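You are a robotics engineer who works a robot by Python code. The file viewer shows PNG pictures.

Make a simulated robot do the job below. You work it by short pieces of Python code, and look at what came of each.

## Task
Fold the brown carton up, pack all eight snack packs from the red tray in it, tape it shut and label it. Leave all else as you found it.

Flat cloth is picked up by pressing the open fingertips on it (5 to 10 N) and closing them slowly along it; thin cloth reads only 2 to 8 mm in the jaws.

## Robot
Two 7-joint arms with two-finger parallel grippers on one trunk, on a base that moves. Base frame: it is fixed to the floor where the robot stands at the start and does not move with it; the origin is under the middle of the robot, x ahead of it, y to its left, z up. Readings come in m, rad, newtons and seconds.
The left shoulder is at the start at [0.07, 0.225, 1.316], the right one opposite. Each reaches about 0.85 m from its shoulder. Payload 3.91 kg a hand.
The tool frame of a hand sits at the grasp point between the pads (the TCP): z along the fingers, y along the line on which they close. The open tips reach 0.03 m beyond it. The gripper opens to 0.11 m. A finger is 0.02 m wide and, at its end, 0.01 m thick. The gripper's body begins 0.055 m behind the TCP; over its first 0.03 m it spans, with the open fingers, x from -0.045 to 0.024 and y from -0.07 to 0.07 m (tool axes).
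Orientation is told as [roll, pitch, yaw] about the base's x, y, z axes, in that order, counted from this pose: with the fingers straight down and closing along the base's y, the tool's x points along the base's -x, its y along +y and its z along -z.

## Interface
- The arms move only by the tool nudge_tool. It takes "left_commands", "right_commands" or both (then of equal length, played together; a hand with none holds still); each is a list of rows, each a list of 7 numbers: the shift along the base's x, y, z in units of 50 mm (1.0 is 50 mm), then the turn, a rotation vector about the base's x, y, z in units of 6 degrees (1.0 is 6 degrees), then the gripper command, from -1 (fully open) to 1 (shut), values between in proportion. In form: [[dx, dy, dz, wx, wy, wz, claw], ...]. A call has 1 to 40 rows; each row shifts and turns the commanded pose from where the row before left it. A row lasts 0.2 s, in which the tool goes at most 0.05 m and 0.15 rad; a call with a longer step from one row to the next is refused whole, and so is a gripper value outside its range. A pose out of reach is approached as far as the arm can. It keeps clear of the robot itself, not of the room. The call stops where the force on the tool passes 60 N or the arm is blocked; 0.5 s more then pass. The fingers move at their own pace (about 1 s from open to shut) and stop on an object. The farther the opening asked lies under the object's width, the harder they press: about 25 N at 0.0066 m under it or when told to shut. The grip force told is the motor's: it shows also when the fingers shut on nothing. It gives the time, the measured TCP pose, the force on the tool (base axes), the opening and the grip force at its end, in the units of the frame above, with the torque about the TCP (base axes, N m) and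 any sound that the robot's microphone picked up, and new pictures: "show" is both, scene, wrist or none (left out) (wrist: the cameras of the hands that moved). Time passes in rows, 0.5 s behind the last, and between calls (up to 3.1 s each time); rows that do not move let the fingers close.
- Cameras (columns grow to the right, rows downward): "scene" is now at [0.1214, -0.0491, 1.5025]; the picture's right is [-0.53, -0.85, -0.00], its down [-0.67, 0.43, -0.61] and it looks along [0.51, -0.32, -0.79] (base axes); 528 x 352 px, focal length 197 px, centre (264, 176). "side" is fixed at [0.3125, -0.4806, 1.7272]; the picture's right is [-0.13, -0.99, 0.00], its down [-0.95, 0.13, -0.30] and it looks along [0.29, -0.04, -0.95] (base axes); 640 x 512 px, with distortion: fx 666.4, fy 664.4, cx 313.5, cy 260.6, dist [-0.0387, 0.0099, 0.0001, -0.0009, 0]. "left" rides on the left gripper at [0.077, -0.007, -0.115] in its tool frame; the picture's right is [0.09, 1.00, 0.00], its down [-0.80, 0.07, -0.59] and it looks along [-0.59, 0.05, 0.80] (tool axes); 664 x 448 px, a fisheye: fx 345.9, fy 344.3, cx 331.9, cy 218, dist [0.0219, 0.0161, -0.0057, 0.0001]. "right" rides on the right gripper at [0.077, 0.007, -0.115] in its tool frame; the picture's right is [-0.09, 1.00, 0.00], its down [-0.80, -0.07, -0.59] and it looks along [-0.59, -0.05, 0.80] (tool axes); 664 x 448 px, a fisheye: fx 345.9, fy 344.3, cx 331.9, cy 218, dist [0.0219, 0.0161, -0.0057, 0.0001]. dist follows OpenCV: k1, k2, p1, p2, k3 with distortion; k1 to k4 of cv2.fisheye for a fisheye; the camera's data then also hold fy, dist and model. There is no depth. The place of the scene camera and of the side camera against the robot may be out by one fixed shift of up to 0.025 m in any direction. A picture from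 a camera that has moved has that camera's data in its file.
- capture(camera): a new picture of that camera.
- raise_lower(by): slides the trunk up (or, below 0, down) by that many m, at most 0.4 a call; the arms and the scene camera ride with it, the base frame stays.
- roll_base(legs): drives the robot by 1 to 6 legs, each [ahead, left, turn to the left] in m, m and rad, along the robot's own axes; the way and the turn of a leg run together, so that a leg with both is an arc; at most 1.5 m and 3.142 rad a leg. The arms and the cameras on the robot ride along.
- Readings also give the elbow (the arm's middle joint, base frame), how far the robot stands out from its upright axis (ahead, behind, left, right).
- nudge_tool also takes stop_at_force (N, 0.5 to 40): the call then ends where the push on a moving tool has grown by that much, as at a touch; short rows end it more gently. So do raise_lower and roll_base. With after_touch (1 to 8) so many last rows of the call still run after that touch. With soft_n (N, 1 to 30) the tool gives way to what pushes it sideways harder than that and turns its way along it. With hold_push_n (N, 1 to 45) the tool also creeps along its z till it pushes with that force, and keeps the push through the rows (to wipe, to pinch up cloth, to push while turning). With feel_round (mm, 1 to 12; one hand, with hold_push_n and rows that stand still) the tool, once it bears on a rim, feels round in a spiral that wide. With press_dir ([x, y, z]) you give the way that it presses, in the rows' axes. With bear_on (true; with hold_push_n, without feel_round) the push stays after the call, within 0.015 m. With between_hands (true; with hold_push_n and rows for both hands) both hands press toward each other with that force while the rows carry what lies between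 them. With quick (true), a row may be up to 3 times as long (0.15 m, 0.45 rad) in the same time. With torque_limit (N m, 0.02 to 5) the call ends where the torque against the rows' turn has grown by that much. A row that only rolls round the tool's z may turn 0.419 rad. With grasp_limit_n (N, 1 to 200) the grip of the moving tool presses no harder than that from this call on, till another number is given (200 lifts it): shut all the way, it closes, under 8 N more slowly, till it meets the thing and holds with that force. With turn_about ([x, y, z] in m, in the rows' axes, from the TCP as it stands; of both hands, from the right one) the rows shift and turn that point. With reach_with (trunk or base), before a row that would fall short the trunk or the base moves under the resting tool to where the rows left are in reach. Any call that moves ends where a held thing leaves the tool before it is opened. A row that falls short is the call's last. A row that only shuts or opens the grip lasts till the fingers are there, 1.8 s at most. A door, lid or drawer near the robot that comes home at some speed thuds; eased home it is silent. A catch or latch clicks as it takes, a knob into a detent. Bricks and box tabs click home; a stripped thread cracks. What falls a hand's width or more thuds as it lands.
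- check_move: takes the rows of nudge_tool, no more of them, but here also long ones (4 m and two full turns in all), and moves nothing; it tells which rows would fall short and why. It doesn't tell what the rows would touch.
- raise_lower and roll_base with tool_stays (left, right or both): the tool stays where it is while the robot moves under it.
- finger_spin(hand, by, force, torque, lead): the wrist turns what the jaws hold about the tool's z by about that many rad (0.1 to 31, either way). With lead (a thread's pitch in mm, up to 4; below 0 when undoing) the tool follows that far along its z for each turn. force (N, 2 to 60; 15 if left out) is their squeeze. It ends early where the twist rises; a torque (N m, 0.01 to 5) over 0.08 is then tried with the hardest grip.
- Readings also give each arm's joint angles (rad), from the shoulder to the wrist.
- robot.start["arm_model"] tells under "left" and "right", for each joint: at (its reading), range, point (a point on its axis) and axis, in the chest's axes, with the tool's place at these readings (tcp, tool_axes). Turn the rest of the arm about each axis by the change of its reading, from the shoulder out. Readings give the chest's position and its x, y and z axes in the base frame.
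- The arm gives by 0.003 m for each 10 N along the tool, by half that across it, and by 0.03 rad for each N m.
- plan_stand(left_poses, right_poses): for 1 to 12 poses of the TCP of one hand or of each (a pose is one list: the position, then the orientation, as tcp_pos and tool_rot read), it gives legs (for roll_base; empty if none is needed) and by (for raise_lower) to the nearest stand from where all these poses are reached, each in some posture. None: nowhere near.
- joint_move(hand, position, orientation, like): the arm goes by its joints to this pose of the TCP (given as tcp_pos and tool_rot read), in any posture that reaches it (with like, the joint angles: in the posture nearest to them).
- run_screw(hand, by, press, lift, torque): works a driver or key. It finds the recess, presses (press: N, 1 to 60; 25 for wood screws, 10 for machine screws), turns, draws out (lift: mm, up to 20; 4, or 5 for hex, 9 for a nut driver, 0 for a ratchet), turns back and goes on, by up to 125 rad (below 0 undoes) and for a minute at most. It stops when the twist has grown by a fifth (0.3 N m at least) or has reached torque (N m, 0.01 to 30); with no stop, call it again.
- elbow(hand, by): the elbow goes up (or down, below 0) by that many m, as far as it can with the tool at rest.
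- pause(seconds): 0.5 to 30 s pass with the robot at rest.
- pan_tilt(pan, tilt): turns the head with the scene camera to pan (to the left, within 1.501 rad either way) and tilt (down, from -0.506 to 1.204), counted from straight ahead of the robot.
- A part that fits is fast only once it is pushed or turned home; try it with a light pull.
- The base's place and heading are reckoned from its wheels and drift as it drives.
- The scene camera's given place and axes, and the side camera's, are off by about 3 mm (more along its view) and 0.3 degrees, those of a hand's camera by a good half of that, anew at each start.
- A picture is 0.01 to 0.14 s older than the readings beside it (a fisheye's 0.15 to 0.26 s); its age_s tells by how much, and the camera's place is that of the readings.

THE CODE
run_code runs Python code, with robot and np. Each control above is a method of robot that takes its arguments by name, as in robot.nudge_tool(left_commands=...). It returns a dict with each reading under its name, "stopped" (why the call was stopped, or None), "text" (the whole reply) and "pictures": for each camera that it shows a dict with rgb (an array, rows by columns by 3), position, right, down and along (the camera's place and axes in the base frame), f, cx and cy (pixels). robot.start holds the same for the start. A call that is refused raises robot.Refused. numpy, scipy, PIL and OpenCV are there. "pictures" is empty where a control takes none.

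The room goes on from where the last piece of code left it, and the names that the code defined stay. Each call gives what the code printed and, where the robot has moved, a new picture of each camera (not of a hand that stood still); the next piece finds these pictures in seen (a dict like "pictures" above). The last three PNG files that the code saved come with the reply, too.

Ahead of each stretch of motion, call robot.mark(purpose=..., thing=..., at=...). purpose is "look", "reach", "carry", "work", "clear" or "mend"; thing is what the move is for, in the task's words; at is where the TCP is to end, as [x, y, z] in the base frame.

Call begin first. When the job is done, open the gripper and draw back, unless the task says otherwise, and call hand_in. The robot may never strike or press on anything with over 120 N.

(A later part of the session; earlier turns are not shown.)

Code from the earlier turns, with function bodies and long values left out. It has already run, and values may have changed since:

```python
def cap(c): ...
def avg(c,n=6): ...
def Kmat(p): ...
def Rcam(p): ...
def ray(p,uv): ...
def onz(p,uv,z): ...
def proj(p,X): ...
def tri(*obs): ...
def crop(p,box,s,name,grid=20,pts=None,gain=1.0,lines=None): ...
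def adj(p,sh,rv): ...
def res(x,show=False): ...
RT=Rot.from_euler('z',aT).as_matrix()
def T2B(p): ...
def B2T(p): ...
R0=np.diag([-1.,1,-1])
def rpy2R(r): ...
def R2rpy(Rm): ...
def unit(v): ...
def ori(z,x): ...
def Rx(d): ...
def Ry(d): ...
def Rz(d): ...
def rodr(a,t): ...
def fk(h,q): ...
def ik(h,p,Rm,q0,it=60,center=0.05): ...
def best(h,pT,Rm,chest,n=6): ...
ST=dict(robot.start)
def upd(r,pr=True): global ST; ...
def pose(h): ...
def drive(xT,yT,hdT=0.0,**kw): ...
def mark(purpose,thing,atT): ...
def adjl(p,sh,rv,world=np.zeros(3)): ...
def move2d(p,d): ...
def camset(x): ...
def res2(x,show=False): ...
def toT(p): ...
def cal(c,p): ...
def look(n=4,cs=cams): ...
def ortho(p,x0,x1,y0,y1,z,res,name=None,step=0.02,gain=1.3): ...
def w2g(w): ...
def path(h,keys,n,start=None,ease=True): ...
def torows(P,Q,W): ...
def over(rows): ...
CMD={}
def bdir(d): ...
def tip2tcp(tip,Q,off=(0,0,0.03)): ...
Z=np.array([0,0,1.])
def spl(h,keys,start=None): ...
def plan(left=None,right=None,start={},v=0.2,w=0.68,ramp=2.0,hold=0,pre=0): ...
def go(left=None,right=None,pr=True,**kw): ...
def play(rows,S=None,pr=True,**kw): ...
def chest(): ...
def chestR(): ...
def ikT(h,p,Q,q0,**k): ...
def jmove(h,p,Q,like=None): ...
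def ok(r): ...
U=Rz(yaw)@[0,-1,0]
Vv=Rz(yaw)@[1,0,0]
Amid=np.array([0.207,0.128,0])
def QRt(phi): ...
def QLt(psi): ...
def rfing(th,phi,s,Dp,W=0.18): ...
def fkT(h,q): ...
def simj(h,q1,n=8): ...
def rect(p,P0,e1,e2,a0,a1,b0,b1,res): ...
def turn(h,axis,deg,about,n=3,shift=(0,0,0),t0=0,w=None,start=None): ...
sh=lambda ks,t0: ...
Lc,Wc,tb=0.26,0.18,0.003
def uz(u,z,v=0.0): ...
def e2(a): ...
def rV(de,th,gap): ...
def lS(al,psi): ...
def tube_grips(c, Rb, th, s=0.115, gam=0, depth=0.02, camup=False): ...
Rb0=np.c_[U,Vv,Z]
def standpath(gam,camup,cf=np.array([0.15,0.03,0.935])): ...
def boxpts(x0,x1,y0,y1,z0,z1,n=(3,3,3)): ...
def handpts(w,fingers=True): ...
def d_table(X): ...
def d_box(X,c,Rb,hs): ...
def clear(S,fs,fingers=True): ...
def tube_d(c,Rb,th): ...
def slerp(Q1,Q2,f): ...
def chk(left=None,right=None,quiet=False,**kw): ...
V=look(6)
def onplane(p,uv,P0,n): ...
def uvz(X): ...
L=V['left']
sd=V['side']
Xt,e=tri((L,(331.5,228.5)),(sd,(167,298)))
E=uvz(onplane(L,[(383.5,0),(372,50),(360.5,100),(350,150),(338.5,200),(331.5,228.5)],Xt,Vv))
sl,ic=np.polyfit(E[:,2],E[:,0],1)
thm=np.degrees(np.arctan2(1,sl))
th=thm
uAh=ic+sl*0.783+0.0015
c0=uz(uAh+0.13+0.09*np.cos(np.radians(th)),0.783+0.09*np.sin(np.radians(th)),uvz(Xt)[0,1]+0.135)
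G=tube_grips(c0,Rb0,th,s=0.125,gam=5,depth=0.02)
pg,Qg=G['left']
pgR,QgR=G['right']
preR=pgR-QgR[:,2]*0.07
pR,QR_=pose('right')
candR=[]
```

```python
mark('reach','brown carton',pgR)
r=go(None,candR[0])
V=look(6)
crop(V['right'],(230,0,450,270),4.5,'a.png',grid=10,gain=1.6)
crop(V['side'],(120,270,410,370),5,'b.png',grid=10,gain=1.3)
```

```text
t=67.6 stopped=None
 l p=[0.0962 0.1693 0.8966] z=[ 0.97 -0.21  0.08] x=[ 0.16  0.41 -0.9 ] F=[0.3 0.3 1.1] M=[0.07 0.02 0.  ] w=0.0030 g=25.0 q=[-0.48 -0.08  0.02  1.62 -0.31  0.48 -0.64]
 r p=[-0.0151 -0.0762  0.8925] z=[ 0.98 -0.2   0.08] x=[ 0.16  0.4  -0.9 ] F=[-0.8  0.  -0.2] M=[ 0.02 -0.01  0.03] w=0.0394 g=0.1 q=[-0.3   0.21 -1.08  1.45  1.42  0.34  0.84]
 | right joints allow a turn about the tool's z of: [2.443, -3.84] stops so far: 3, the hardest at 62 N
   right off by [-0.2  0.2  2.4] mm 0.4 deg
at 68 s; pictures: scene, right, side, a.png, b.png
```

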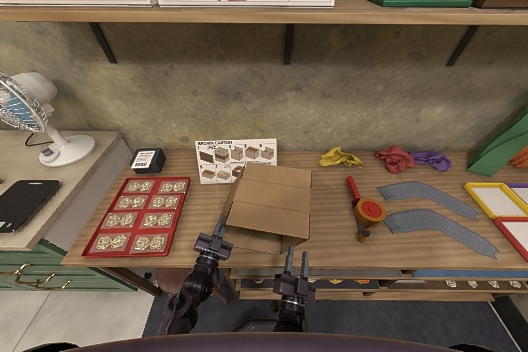

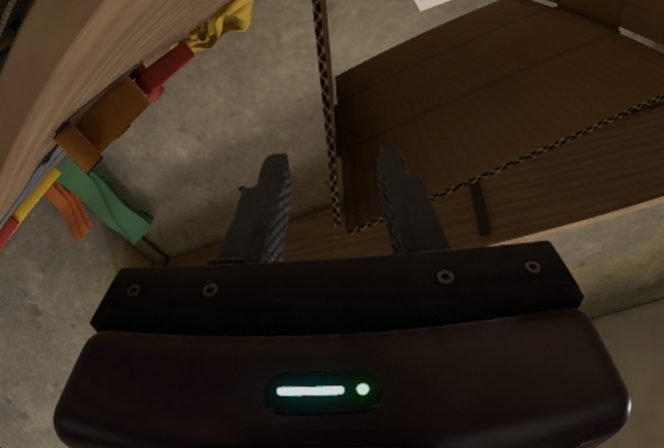

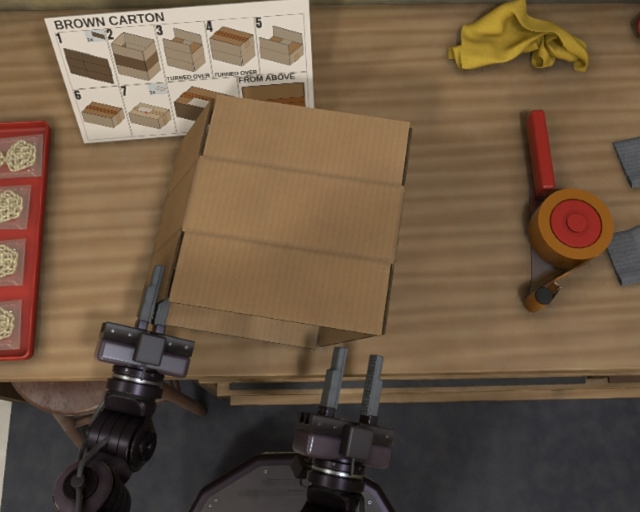

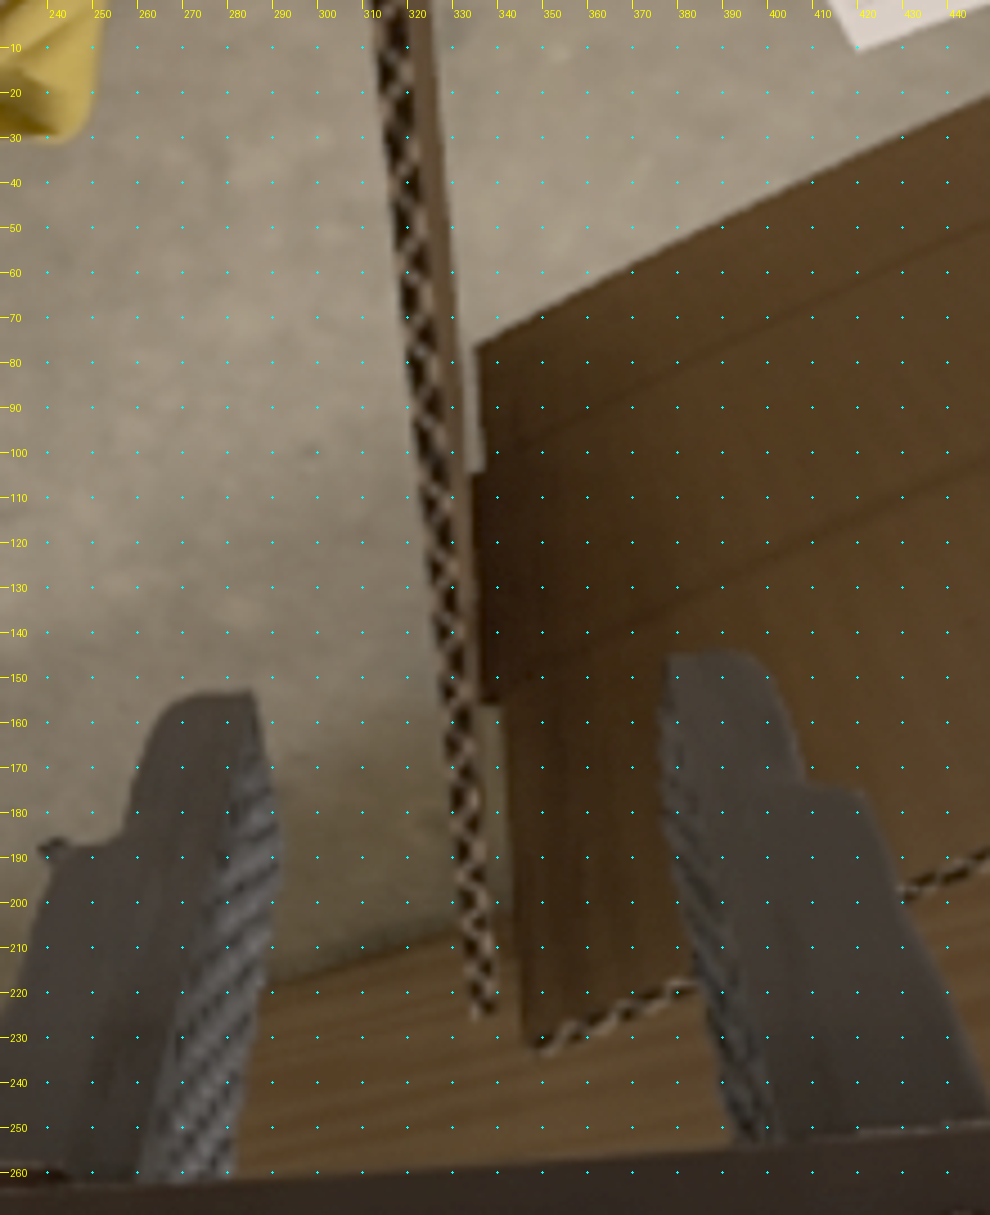

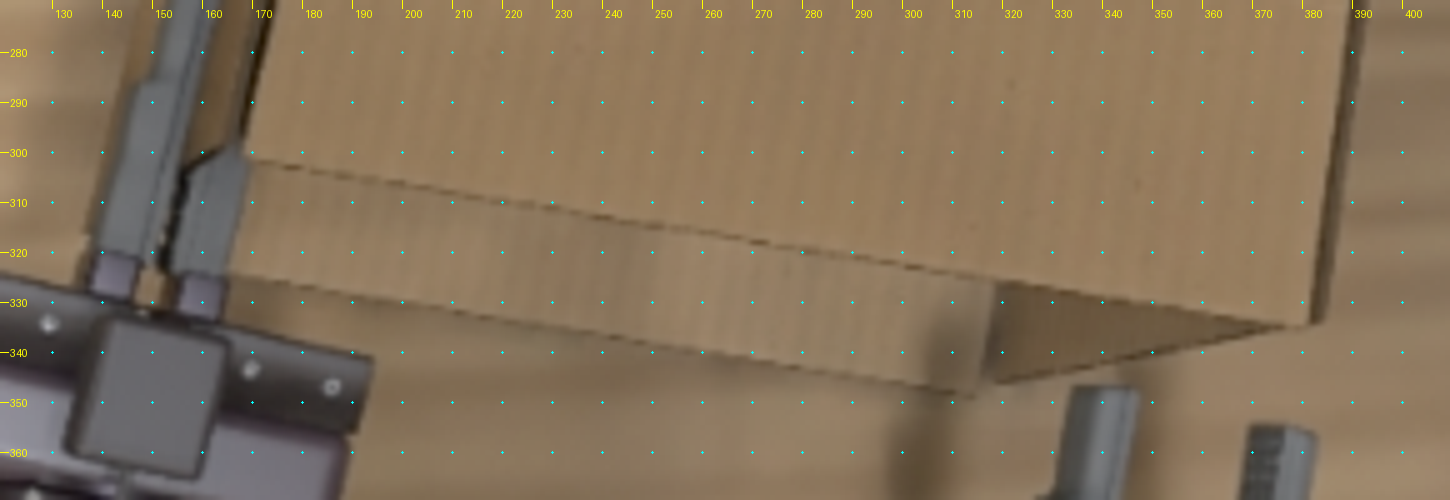

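```python
SR4=V['right']
E=uvz(onplane(V['right'],[(316,0),(325,100),(331.5,160),(337,225)],Xt,Vv)); print(E)
sl,ic=np.polyfit(E[:,2],E[:,0],1); print('theta',np.degrees(np.arctan2(1,sl)),'u at grip',ic+sl*pgR[2],uvz(pgR))
pgR2=pgR+U*(ic+sl*pgR[2]-uvz(pgR)[0,0])
r=go(None,[(1,pgR2-QgR[:,2]*0.04,QgR,0.032),(2,pgR2,QgR,0.018)],v=0.08)
r=go(None,[(1,None,None,0.0)],hold=2,ramp=1)
print(uvz([pose('left')[0],pose('right')[0]]))
```

```text
[[ 0.2076 -0.1341  0.8283]
 [ 0.2283 -0.1341  0.8713]
 [ 0.2427 -0.1341  0.9026]
 [ 0.2633 -0.1341  0.9452]]
theta 64.55126959547242 u at grip 0.23962475446409018 [[ 0.2418 -0.1141  0.8956]]
t=69.7 stopped=None
 l p=[0.0963 0.1693 0.8966] z=[ 0.97 -0.21  0.08] x=[ 0.16  0.41 -0.9 ] F=[-0.4  0.4 -0.7] M=[0.07 0.05 0.01] w=0.0030 g=25.0 q=[-0.48 -0.08  0.02  1.62 -0.31  0.48 -0.64]
 r p=[ 0.0538 -0.0873  0.8953] z=[ 0.97 -0.21  0.08] x=[ 0.16  0.4  -0.9 ] F=[ 0.8  0.5 -0.8] M=[0.01 0.04 0.02] w=0.0238 g=0.1 q=[-0.3   0.13 -0.83  1.47  1.14  0.38  0.74]
 | right joints allow a turn about the tool's z of: [2.269, -3.84] stops so far: 3, the hardest at 62 N
   right off by [ 0.1  1.4 -0.3] mm 0.3 deg
t=70.6 stopped=None
 l p=[0.0968 0.17   0.8963] z=[ 0.98 -0.2   0.08] x=[ 0.16  0.4  -0.9 ] F=[0.5 2.3 0. ] M=[-0.    0.02  0.14] w=0.0030 g=25.0 q=[-0.48 -0.09  0.02  1.62 -0.31  0.48 -0.64]
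 r p=[ 0.0541 -0.0881  0.8947] z=[ 0.97 -0.21  0.07] x=[ 0.16  0.4  -0.9 ] F=[-0.4 -2.6  0. ] M=[ 0.04  0.07 -0.08] w=0.0031 g=25.1 q=[-0.3   0.13 -0.83  1.47  1.14  0.38  0.74]
 | right joints allow a turn about the tool's z of: [2.269, -3.84] stops so far: 3, the hardest at 62 N
   right off by [ 0.3 -0.8 -0.6] mm 0.2 deg
[[-0.0226 -0.1157  0.8963]
 [ 0.239  -0.1139  0.8947]]
at 71 s; pictures: scene, right, side
```

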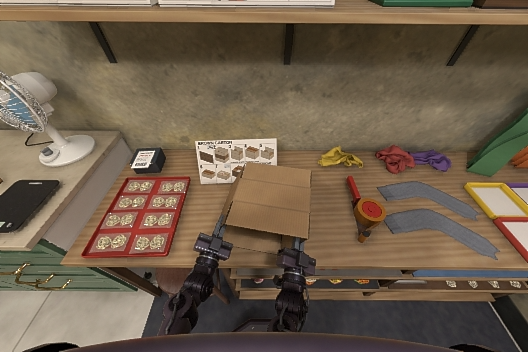

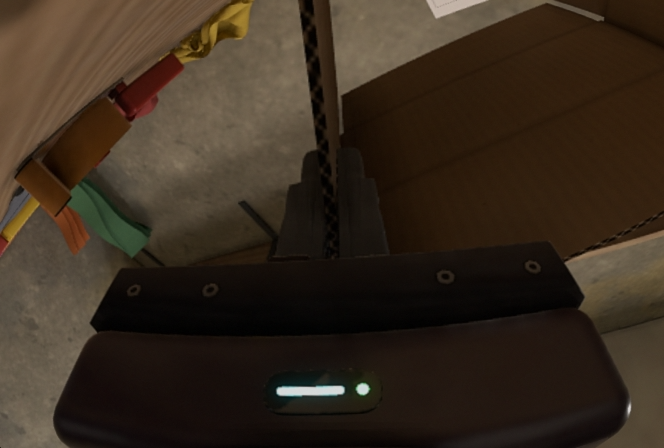

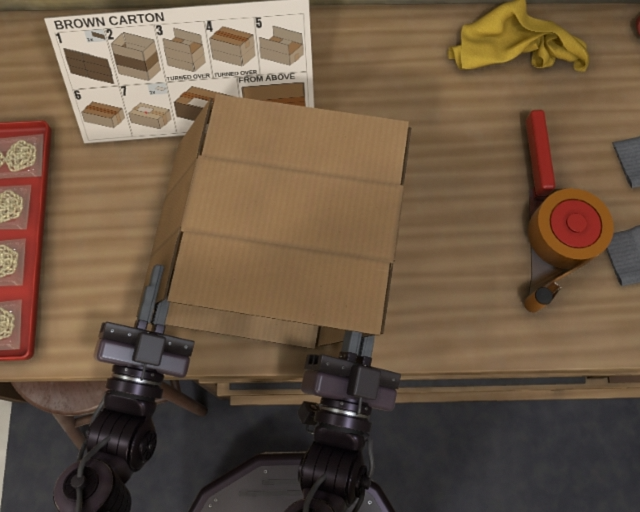

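```python
th=64.8; Lc=0.261
pL,QL_=pose('left'); pR,QR_=pose('right')
e_=U*np.cos(np.radians(th))+Z*np.sin(np.radians(th))
c0=(pL+pR)/2-e_*0.035+Vv*0.118; print(c0)
mark('carry','brown carton',(pL+pR)/2+Z*0.12)
r=upd(robot.raise_lower(by=0.12)); print(chest())
c1=c0+((pose('left')[0]+pose('right')[0])-(pL+pR))/2; print(c1)
cf=np.array([0.15,0.025,0.945])
def tube_state(f,th,yw,c): 
    Rb=Rz(yw+f*9.8)@rodr(U,-np.radians(90*f))@Rb0
    return tube_grips(np.array(c),Rb,th,s=0.125,gam=5,depth=0.017)
seq=[(0.15,70,0,c1+[-0.003,-0.005,-0.002]),(0.35,79,0,c1+[-0.012,-0.018,-0.006]),(0.55,90,-1,c1+[-0.02,-0.03,-0.011]),(0.75,103,-5,(c1+cf)/2+[-0.008,-0.01,0.004]),(0.92,118,-12,cf+[0,0.003,0.012]),(1,132,-19,cf+Z*0.003),(1,146,-26,cf)]
Gs=[tube_state(*s) for s in seq]
kL=[(i+1,*g['left'],None) for i,g in enumerate(Gs)]; kR=[(i+1,*g['right'],None) for i,g in enumerate(Gs)]
G0=tube_state(0,th,0,c1); print(G0['left'][0]-pose('left')[0],G0['right'][0]-pose('right')[0])
r=chk(kL,kR,v=0.1,w=0.45)
```

```text
[0.1943 0.0355 0.8638]
t=72.6 stopped=None
 l p=[0.0972 0.1702 1.0162] z=[ 0.98 -0.2   0.08] x=[ 0.16  0.4  -0.9 ] F=[ 1.1  3.2 -1.4] M=[-0.03 -0.01  0.21] w=0.0030 g=25.3 q=[-0.48 -0.09  0.01  1.62 -0.3   0.48 -0.63]
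 r p=[ 0.0545 -0.0885  1.0145] z=[ 0.97 -0.22  0.07] x=[ 0.16  0.4  -0.9 ] F=[-1.  -3.1 -0.7] M=[ 0.04  0.1  -0.09] w=0.0031 g=25.4 q=[-0.3   0.13 -0.83  1.47  1.14  0.37  0.74]
 | stops so far: 3, the hardest at 62 N
[-0.3547  0.024   1.4399]
[0.1947 0.0354 0.9837]
[ 0.0011  0.0006 -0.0002] [-0.0011 -0.0006  0.0002]
24 rows: right hand would fall short: row 18, 21, 22, 23, 24 (row 18: the arm would meet the robot's body; short by 0.004 m and 0.052 rad; another posture of the arm reaches the last pose; with reach_with the robot looks for a place from which the rows are in reach)
at 73 s; pictures: scene, right, left, side
```

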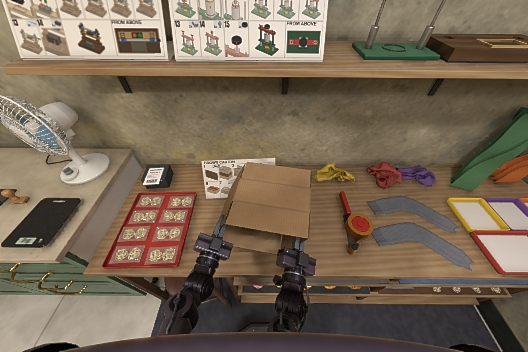

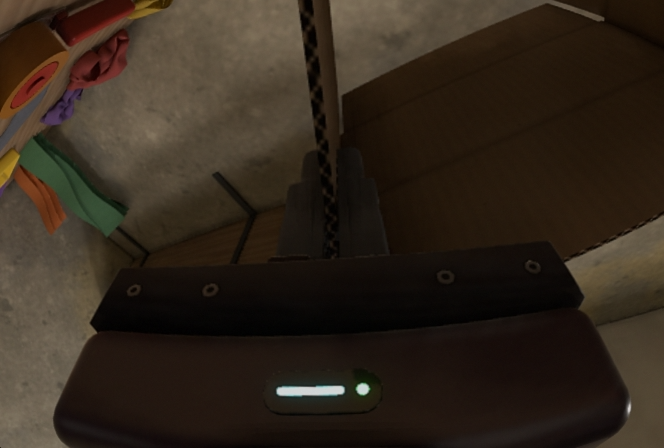

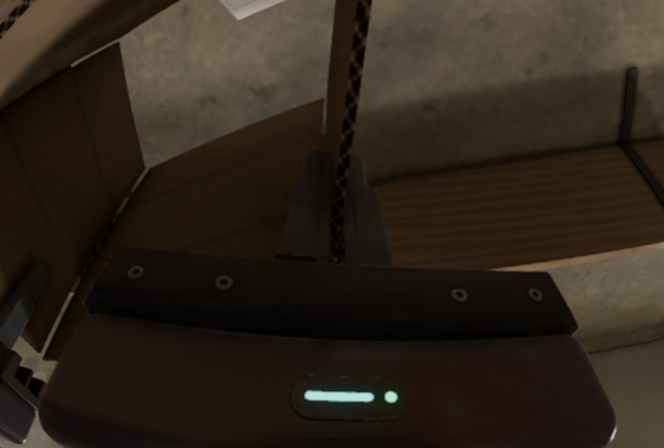

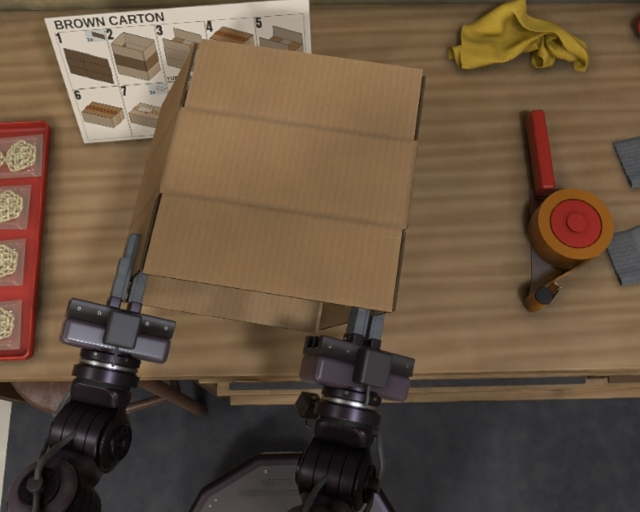

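```python
def mk(cf,yk):
    cf=np.array(cf); seq=[]
    for f,t_,yw,dz in [(0.15,70,0,0),(0.35,79,0,0.002),(0.55,90,-1,0.006),(0.75,103,-5,0.008),(0.92,118,-12,0.006),(1,132,-19,0.002),(1,146,-26,0)]:
        g=min(1,f*1.05); seq.append((f,t_,yw*yk,np.r_[(c1*(1-g)+cf*g)[:2],c1[2]*(1-f**2)+cf[2]*f**2+dz]))
    Gs=[tube_state(*s) for s in seq]
    return [(i+1,*g['left'],None) for i,g in enumerate(Gs)],[(i+1,*g['right'],None) for i,g in enumerate(Gs)],seq
Lc=0.2625
for cf,yk in [([0.17,0.0,0.94],1),([0.17,0.0,0.94],0.3),([0.17,0.02,0.94],0),([0.18,-0.02,0.94],0.5),([0.16,-0.03,0.94],0.5)]:
    kL,kR,seq=mk(cf,yk); print(cf,yk); r=chk(kL,kR,v=0.1,w=0.45)
```

```text
[0.17, 0.0, 0.94] 1
24 rows: right hand would fall short: row 18, 20, 21, 22, 23, 24 (row 18: the arm would meet the robot's body; short by 0.003 m and 0.035 rad; another posture of the arm reaches the last pose; with reach_with the robot looks for a place from which the rows are in reach)
[0.17, 0.0, 0.94] 0.3
26 rows: every row is in reach
[0.17, 0.02, 0.94] 0
27 rows: every row is in reach
[0.18, -0.02, 0.94] 0.5
25 rows: every row is in reach
[0.16, -0.03, 0.94] 0.5
25 rows: every row is in reach
at 73 s; pictures: scene, side
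```

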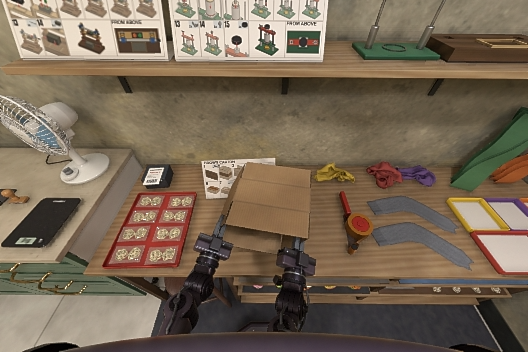

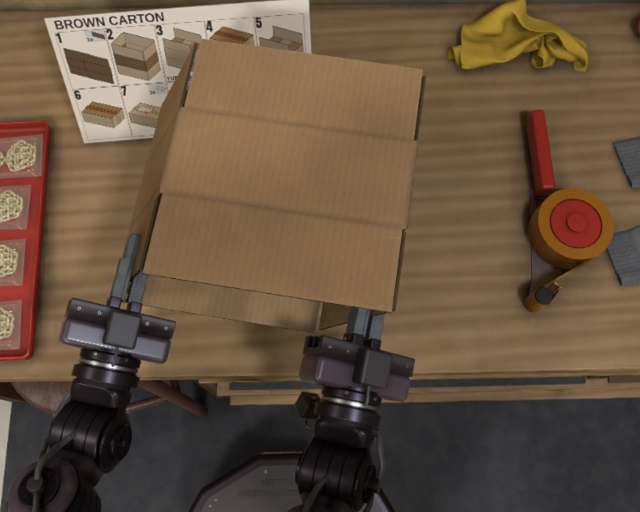

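```python
cf=np.array([0.168,-0.012,0.94]); kL,kR,seq=mk(cf,0.3)
r=chk(kL,kR,v=0.1,w=0.45)
mark('carry','brown carton',kR[-1][1])
if ok(r): r=go(kL[:5],kR[:5],v=0.1,w=0.45,hold=2)
```

```text
26 rows: every row is in reach
t=78.5 stopped=None
 l p=[0.1955 0.1355 1.0756] z=[ 0.21  0.02 -0.98] x=[-0.89 -0.4  -0.2 ] F=[-1.9  1.4  0. ] M=[ 0.14 -0.14 -0.04] w=0.0030 g=25.0 q=[ 0.39  0.04 -0.52  1.54  0.75 -1.74  0.17]
 r p=[ 0.1764 -0.1274  1.0733] z=[ 0.2   0.03 -0.98] x=[-0.89 -0.4  -0.2 ] F=[-0.  -1.8 -1. ] M=[-0.17  0.06 -0.17] w=0.0031 g=24.7 q=[ 0.24  0.05 -0.32  1.71  0.55 -1.75 -0.64]
 | left joints allow a turn about the tool's z of: [0.0, -3.316] right joints allow a turn about the tool's z of: [0.0, -2.967] stops so far: 3, the hardest at 62 N
   left off by [ 0.1 -1.5  2. ] mm 0.4 deg
   right off by [-0.1  0.1 -0.4] mm 0.5 deg
at 79 s; pictures: scene, right, left, side
```

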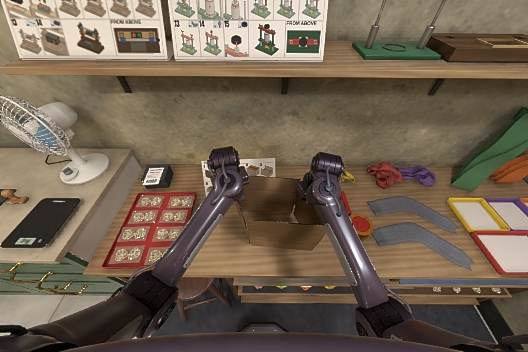

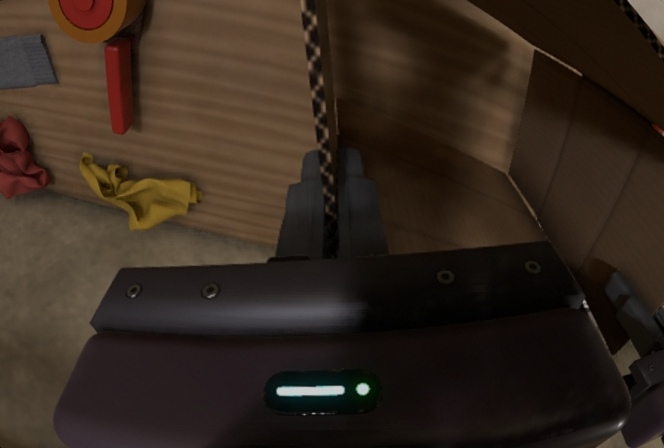

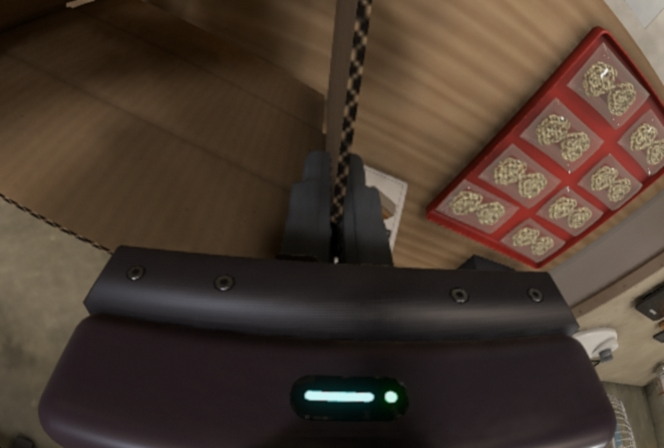

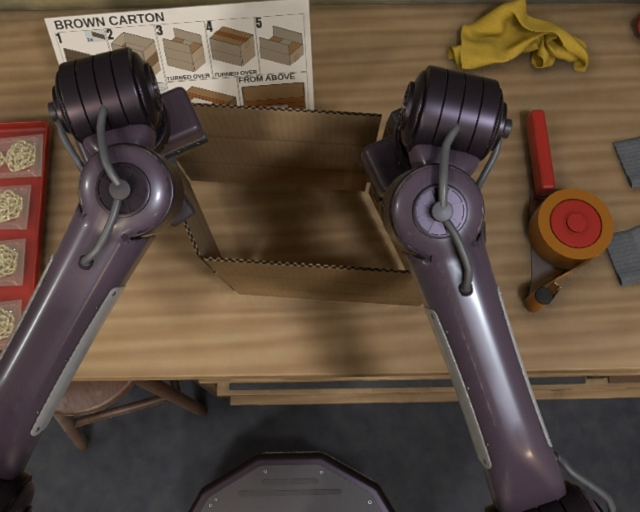

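```python
def shearT():
    T=0
    for h in ('left','right'):
        p,Q=pose(h); F=np.array(ST[h+'_force'])@RT; M=np.array(ST[h+'_wrist_torque'])@RT
        rr=-0.035*unit(Q[:,0]*[1,1,0]); T+=M[2]+np.cross(rr,F)[2]
    return T
print('T118',shearT())
mark('work','brown carton',kR[-1][1])
r=go(sh(kL[5:],5),sh(kR[5:],5),start=dict(CMD),v=0.1,w=0.4,hold=5); print('T146',shearT())
cf2=np.array([0.165,-0.005,0.93])
Gs=[tube_state(1,t_,yw,cf*(1-g)+cf2*g) for t_,yw,g in [(128,-5,0.3),(109,-2.5,0.65),(90,0,1)]]
kL=[(i+1,*g['left'],None) for i,g in enumerate(Gs)]; kR=[(i+1,*g['right'],None) for i,g in enumerate(Gs)]
r=chk(kL,kR,start=dict(CMD),v=0.1,w=0.45)
if ok(r): r=go(kL,kR,start=dict(CMD),v=0.1,w=0.45,hold=5); print('T90',shearT())
```

```text
T118 -0.1962230022064427
t=81.0 stopped=None
 l p=[0.2048 0.1445 1.0586] z=[ 0.06  0.07 -1.  ] x=[-0.68 -0.73 -0.09] F=[-4.3  0.6 -0.8] M=[ 0.26  0.07 -0.56] w=0.0060 g=25.6 q=[ 0.52  0.02 -0.56  1.32  0.87 -1.83  0.46]
 r p=[ 0.1739 -0.1169  1.057 ] z=[ 0.07  0.06 -1.  ] x=[-0.67 -0.73 -0.09] F=[ 4.5 -1.1 -0.3] M=[-0.31 -0.09 -0.61] w=0.0063 g=24.9 q=[ 0.28 -0.03 -0.23  1.6   0.35 -1.82 -0.93]
 | left joints allow a turn about the tool's z of: [0.175, -2.967] right joints allow a turn about the tool's z of: [0.175, -1.571] stops so far: 3, the hardest at 62 N
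   left off by [-3.2 -0.6  0.6] mm 1.0 deg
   right off by [-0.8  0.  -1. ] mm 0.9 deg
T146 -1.1880415180055697
11 rows: right hand would fall short: row 8, 9, 10 (row 8: the arm would meet the robot's body; short by 0.002 m and 0.087 rad; another posture of the arm reaches the last pose; with reach_with the robot looks for a place from which the rows are in reach)
at 81 s; pictures: scene, right, left, side
```

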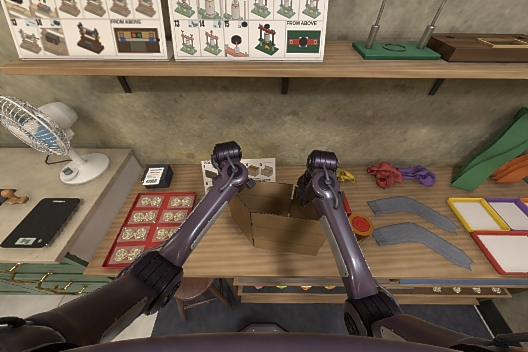

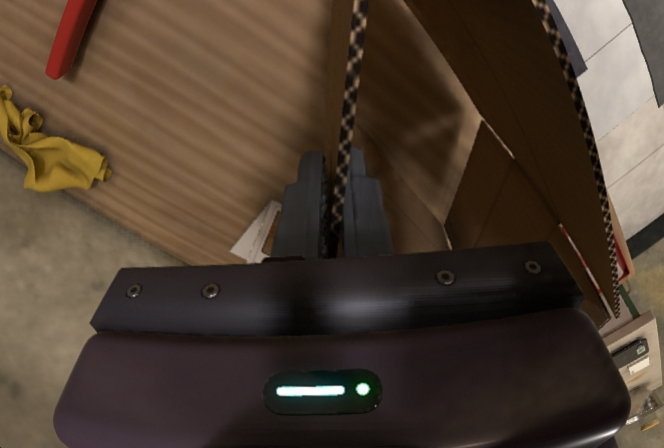

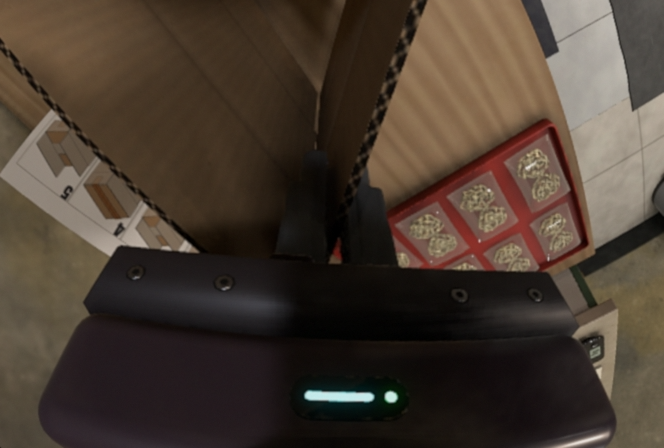

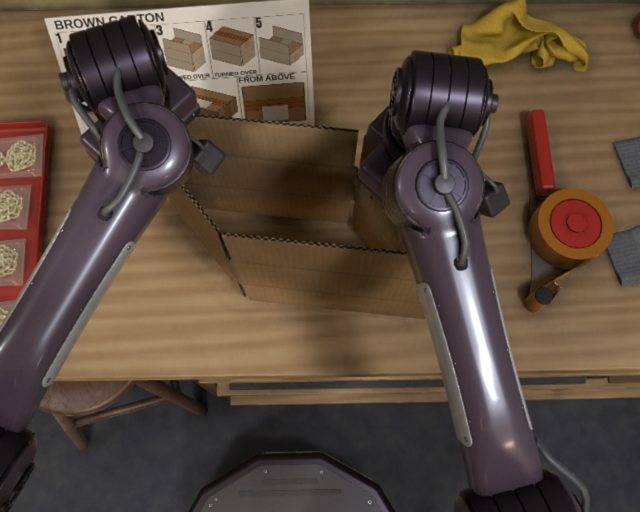

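```python
C146=dict(CMD)
for cf2,yf in [([0.165,-0.03,0.93],0),([0.18,-0.02,0.93],0),([0.17,-0.02,0.93],8),([0.17,-0.045,0.93],0),([0.16,-0.02,0.925],15),([0.18,-0.04,0.925],8)]:
    cf2=np.array(cf2)
    Gs=[tube_state(1,t_,-7.8*(1-g)+yf*g,cf*(1-g)+cf2*g) for t_,g in [(128,0.35),(109,0.7),(90,1)]]
    kL=[(i+1,*g['left'],None) for i,g in enumerate(Gs)]; kR=[(i+1,*g['right'],None) for i,g in enumerate(Gs)]
    print(cf2,yf); r=chk(kL,kR,start=C146,v=0.1,w=0.45)
```

```text
[ 0.165 -0.03   0.93 ] 0
11 rows: right hand would fall short: row 9, 10 (row 9: the arm would meet the robot's body; short by 0.005 m and 0.087 rad; another posture of the arm reaches the last pose; with reach_with the robot looks for a place from which the rows are in reach)
[ 0.18 -0.02  0.93] 0
11 rows: right hand would fall short: row 10 (row 10: the arm would meet the robot's body; short by 0.005 m and 0.087 rad; another posture of the arm reaches the last pose; with reach_with the robot looks for a place from which the rows are in reach)
[ 0.17 -0.02  0.93] 8
9 rows: every row is in reach
[ 0.17  -0.045  0.93 ] 0
11 rows: right hand would fall short: row 9, 10, 11 (row 9: the arm would meet the robot's body; short by 0.006 m and 0.087 rad; another posture of the arm reaches the last pose; with reach_with the robot looks for a place from which the rows are in reach)
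[ 0.16  -0.02   0.925] 15
8 rows: every row is in reach
[ 0.18  -0.04   0.925] 8
9 rows: every row is in reach
at 81 s; pictures: scene, side
```

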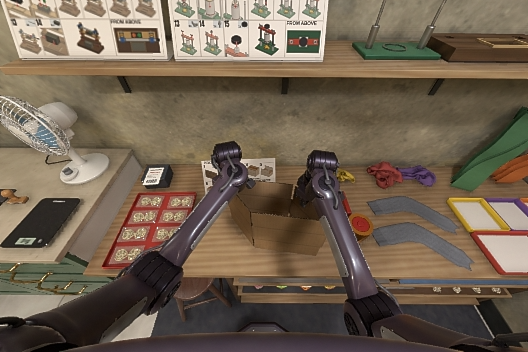

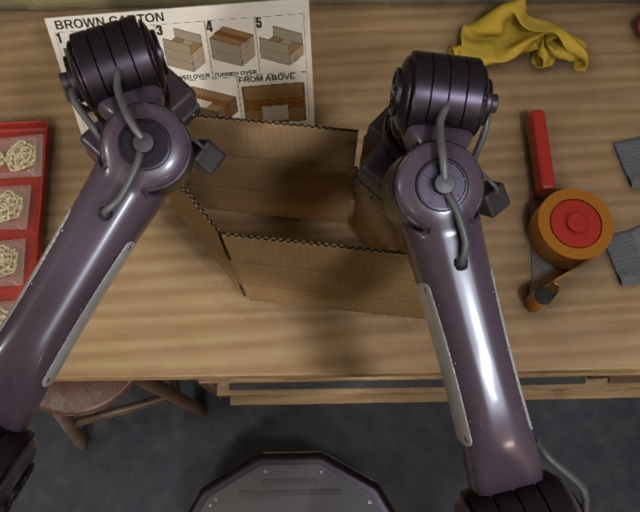

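```python
cf2=np.array([0.165,-0.015,0.928]); yf=14
Gs=[tube_state(1,t_,-7.8*(1-g)+yf*g,cf*(1-g)+cf2*g) for t_,g in [(128,0.35),(109,0.7),(90,1)]]
kL=[(i+1,*g['left'],None) for i,g in enumerate(Gs)]; kR=[(i+1,*g['right'],None) for i,g in enumerate(Gs)]
r=chk(kL,kR,start=C146,v=0.1,w=0.4)
mark('work','brown carton',kR[-1][1])
if ok(r): r=go(kL,kR,start=C146,v=0.1,w=0.4,hold=5); print('T90',shearT())
```

```text
9 rows: every row is in reach
t=83.9 stopped=None
 l p=[0.1656 0.1211 1.0458] z=[ 0.08  0.02 -1.  ] x=[-0.97 -0.24 -0.09] F=[-0.1  2.6 -1.1] M=[ 0.16 -0.03  0.03] w=0.0027 g=24.8 q=[ 0.31  0.   -0.44  1.55  0.39 -1.78  0.28]
 r p=[ 0.2292 -0.1338  1.0472] z=[ 0.09  0.03 -1.  ] x=[-0.97 -0.24 -0.1 ] F=[ 1.  -1.7 -1.1] M=[-0.15 -0.04 -0.09] w=0.0029 g=24.9 q=[ 0.45 -0.04 -0.23  1.33  0.56 -1.71 -0.56]
 | left joints allow a turn about the tool's z of: [0.0, -3.316] right joints allow a turn about the tool's z of: [0.0, -4.014] stops so far: 3, the hardest at 62 N
   left off by [-1.2 -1.2 -0.2] mm 0.1 deg
   right off by [-1.9  1.6  1.2] mm 0.7 deg
T90 -0.03696551714886358
at 84 s; pictures: scene, right, left, side
```

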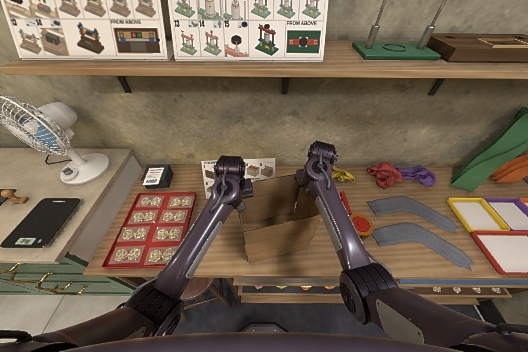

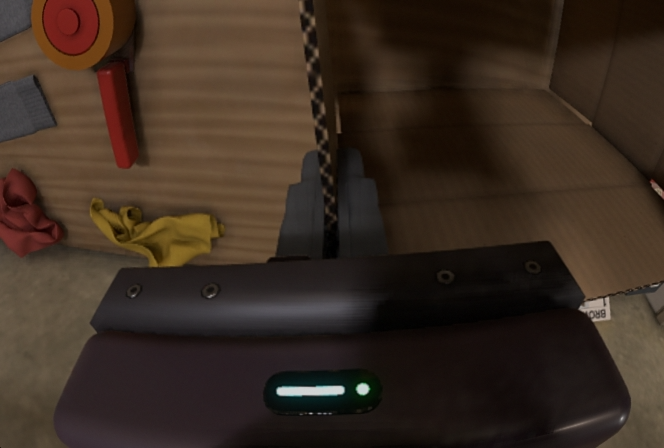

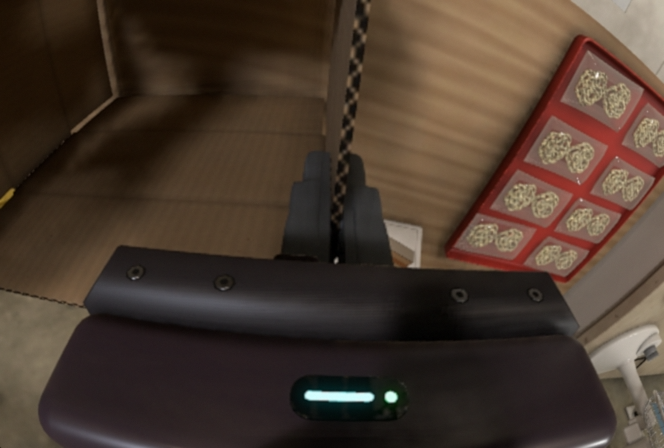

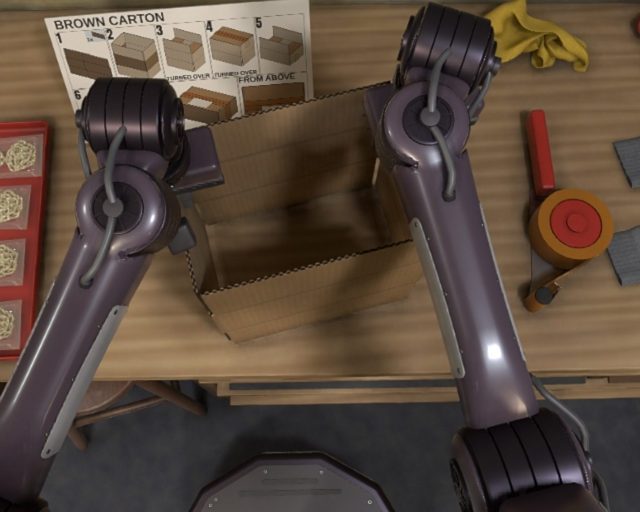

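```python
pL,QL_=pose('left'); pR,QR_=pose('right')
mark('carry','brown carton',pR-Z*0.007)
r=go([(1,pL-Z*0.010,None,None)],[(1,pR-Z*0.010,None,None)],v=0.008,ramp=1,stop_at_force=2.5)
```

```text
t=85.8 stopped=stopped in row 7 (left hand): the force on the tool changed by as much as was asked; the commanded pose now lies on the row's line, as far along as the tool got
 l p=[0.1651 0.1212 1.0393] z=[ 0.09  0.02 -1.  ] x=[-0.97 -0.24 -0.09] F=[ 0.1  0.4 -1.2] M=[ 0.1  -0.03  0.  ] w=0.0027 g=25.1 q=[ 0.3  -0.   -0.44  1.54  0.39 -1.76  0.28]
 r p=[ 0.2303 -0.1355  1.0382] z=[ 0.09  0.03 -1.  ] x=[-0.97 -0.24 -0.1 ] F=[ 0.8 -0.5 -1. ] M=[-0.06  0.   -0.05] w=0.0029 g=25.2 q=[ 0.44 -0.04 -0.22  1.32  0.56 -1.69 -0.57]
 | left joints allow a turn about the tool's z of: [0.0, -3.491] right joints allow a turn about the tool's z of: [0.0, -4.014] stops so far: 3, the hardest at 62 N stopped in row 7 (left hand): the force on the tool changed by as much as was asked; the commanded pose now lies on the row's line, as far along as the tool got
at 86 s; pictures: scene, right, left, side
```

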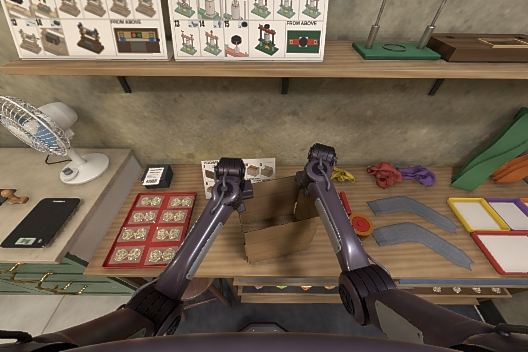

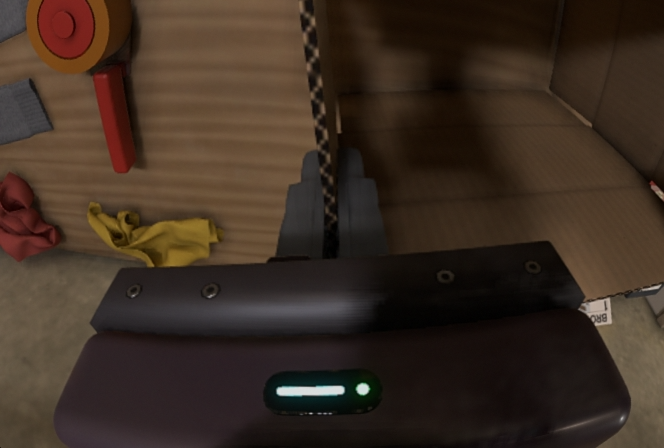

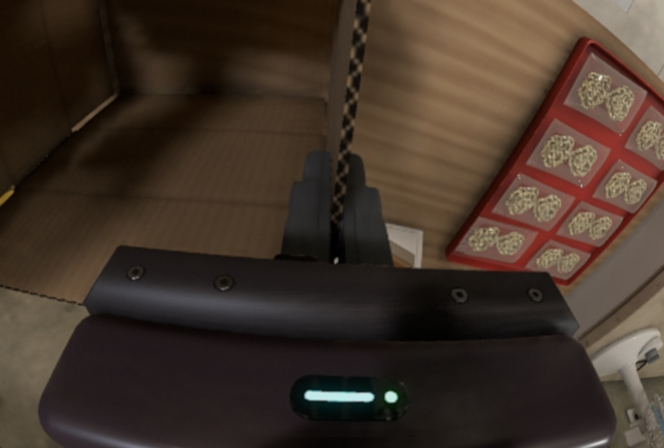

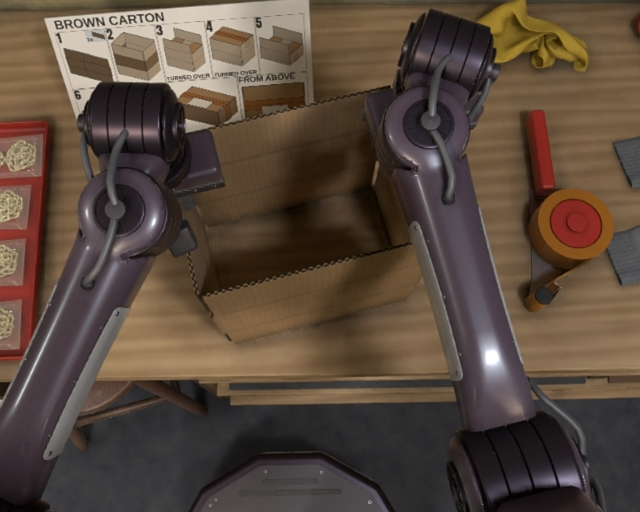

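```python
Lc,Wc=0.261,0.181
def bframe(yaw): return Rz(yaw)@np.array([0,-1.,0]),Rz(yaw)@np.array([1.,0,0])
def boxlines(c,yaw,zc,top=(0,0,0,0),bot=(0,0,0,0),th=90):
    # outer faces; top/bot: fold angles of (minor -ex, minor +ex, major -en, major +en)
    ex,en=bframe(yaw); e=ex*np.cos(np.radians(th))+en*np.sin(np.radians(th)); n=ex*np.sin(np.radians(th))-en*np.cos(np.radians(th))
    c=np.array([c[0],c[1],zc]); Ls=[]
    for k,(o,d,hl,out,hh,fl) in enumerate([(-ex*Lc/2,e,Wc/2,-n,0.0485,0.0885),(ex*Lc/2,e,Wc/2,n,0.0485,0.0885),(-e*Wc/2,ex,Lc/2,-en,0.0515,0.0905),(e*Wc/2,ex,Lc/2,en,0.0515,0.0905)]):
        m=c+o+out*0.0015
        Ls.append([m-d*hl-Z*hh,m+d*hl-Z*hh,m+d*hl+Z*hh,m-d*hl+Z*hh,m-d*hl-Z*hh])
        for sg,ang in ((1,top),(-1,bot)):
            if ang is None: continue
            a=np.radians(ang[k]); f=(sg*Z*np.cos(a)-out*np.sin(a))*fl; h0=m+sg*Z*hh; g=d*(hl-0.003)
            Ls.append([h0-g,h0-g+f,h0+g+f,h0+g])
    return Ls
def projlines(p,Ls,n=6):
    out=[]
    for L_ in Ls:
        X=np.vstack([np.linspace(a,b,n) for a,b in zip(L_[:-1],L_[1:])]); out.append(proj(p,X))
    return out
pL,QL_=pose('left'); pR,QR_=pose('right'); d=pR-pL; byaw=np.degrees(np.arctan2(d[0],-d[1])); ex,en=bframe(byaw)
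cB=(pL+pR)/2-en*0.035; cB[2]=0; print(cB,byaw,np.linalg.norm(d))
V=look(3,['side','scene'])
crop(V['side'],(140,60,480,360),4,'a.png',grid=20,gain=1.2,lines=projlines(V['side'],boxlines(cB,byaw,0.922)))
def minor_pose(sg,beta,r,tau,g,cB,yaw,zh,s=0.025,pitch=5):
    ex,en=bframe(yaw); out=sg*ex; b=np.radians(beta); t=np.radians(tau); pt=np.radians(pitch)
    hinge=np.array([cB[0],cB[1],zh])+out*Lc/2+en*s
    f=Z*np.cos(b)-out*np.sin(b); nrm=out*np.cos(b)+Z*np.sin(b)
    X=hinge+f*r+nrm*tb
    zt=(-Z*np.cos(t)-out*np.sin(t))*np.cos(pt)+en*np.sin(pt); Q=ori(zt,-en)
    so=np.sign(Q[:,1]@out)
    yo=g/2 if beta<90-tau else g/2+0.008
    if beta>=90-tau: X=X+f*0.008
    return tip2tcp(X,Q,(0,so*yo,0.03)),Q
zh=0.9705
mseq=[(0,.072,0),(20,.072,3),(40,.071,8),(60,.067,13),(80,.060,16),(100,.058,15),(118,.060,13),(135,.063,12)]
def mkeys(mseq,**k): return [[(i+1,*minor_pose(sg,b,r_,t,0.02,cB,byaw,zh,**k),0.02) for i,(b,r_,t) in enumerate(mseq)] for sg in (-1,1)]
kL,kR=mkeys(mseq)
r=chk(kL,kR,v=0.05)
rows,S=plan(kL,kR,v=0.05)
print('hand gap',min(np.min(np.linalg.norm((S['left'][0][i]+handpts(.02)@S['left'][1][i].T)[:,None]-(S['right'][0][i]+handpts(.02)@S['right'][1][i].T)[None],axis=2)) for i in range(len(S['left'][0]))))
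majors=lambda X:np.min([d_box(X,cB+Z*0.922+s*en*Wc/2,np.c_[ex,en,Z],[Lc/2,0.003,0.142]) for s in(-1,1)],0)
ends=lambda X:np.min([d_box(X,cB+Z*0.922+s*ex*Lc/2,np.c_[ex,en,Z],[0.003,Wc/2,0.05]) for s in(-1,1)],0)
clear(S,{'majors':majors,'ends':ends})
```

```text
[ 0.1637 -0.0157  0.    ] 14.243471810590403 0.26484346320043467
21 rows: left hand would fall short: row 10, 11, 12, 13, 14, 15 (row 10: the arm would meet the robot's body; short by 0.006 m and 0.035 rad; another posture of the arm reaches the last pose; with reach_with the robot looks for a place from which the rows are in reach)
right hand would fall short: row 4, 5, 12, 13, 14, 15, 16, 17, 18, 19
hand gap 0.0022700254452088955
left majors min 0.002 at row 20 of 21 last 0.002
left ends min 0.024 at row 21 of 21 last 0.024
right majors min 0.002 at row 20 of 21 last 0.002
right ends min 0.024 at row 21 of 21 last 0.024
at 86 s; pictures: scene, side, a.png
```

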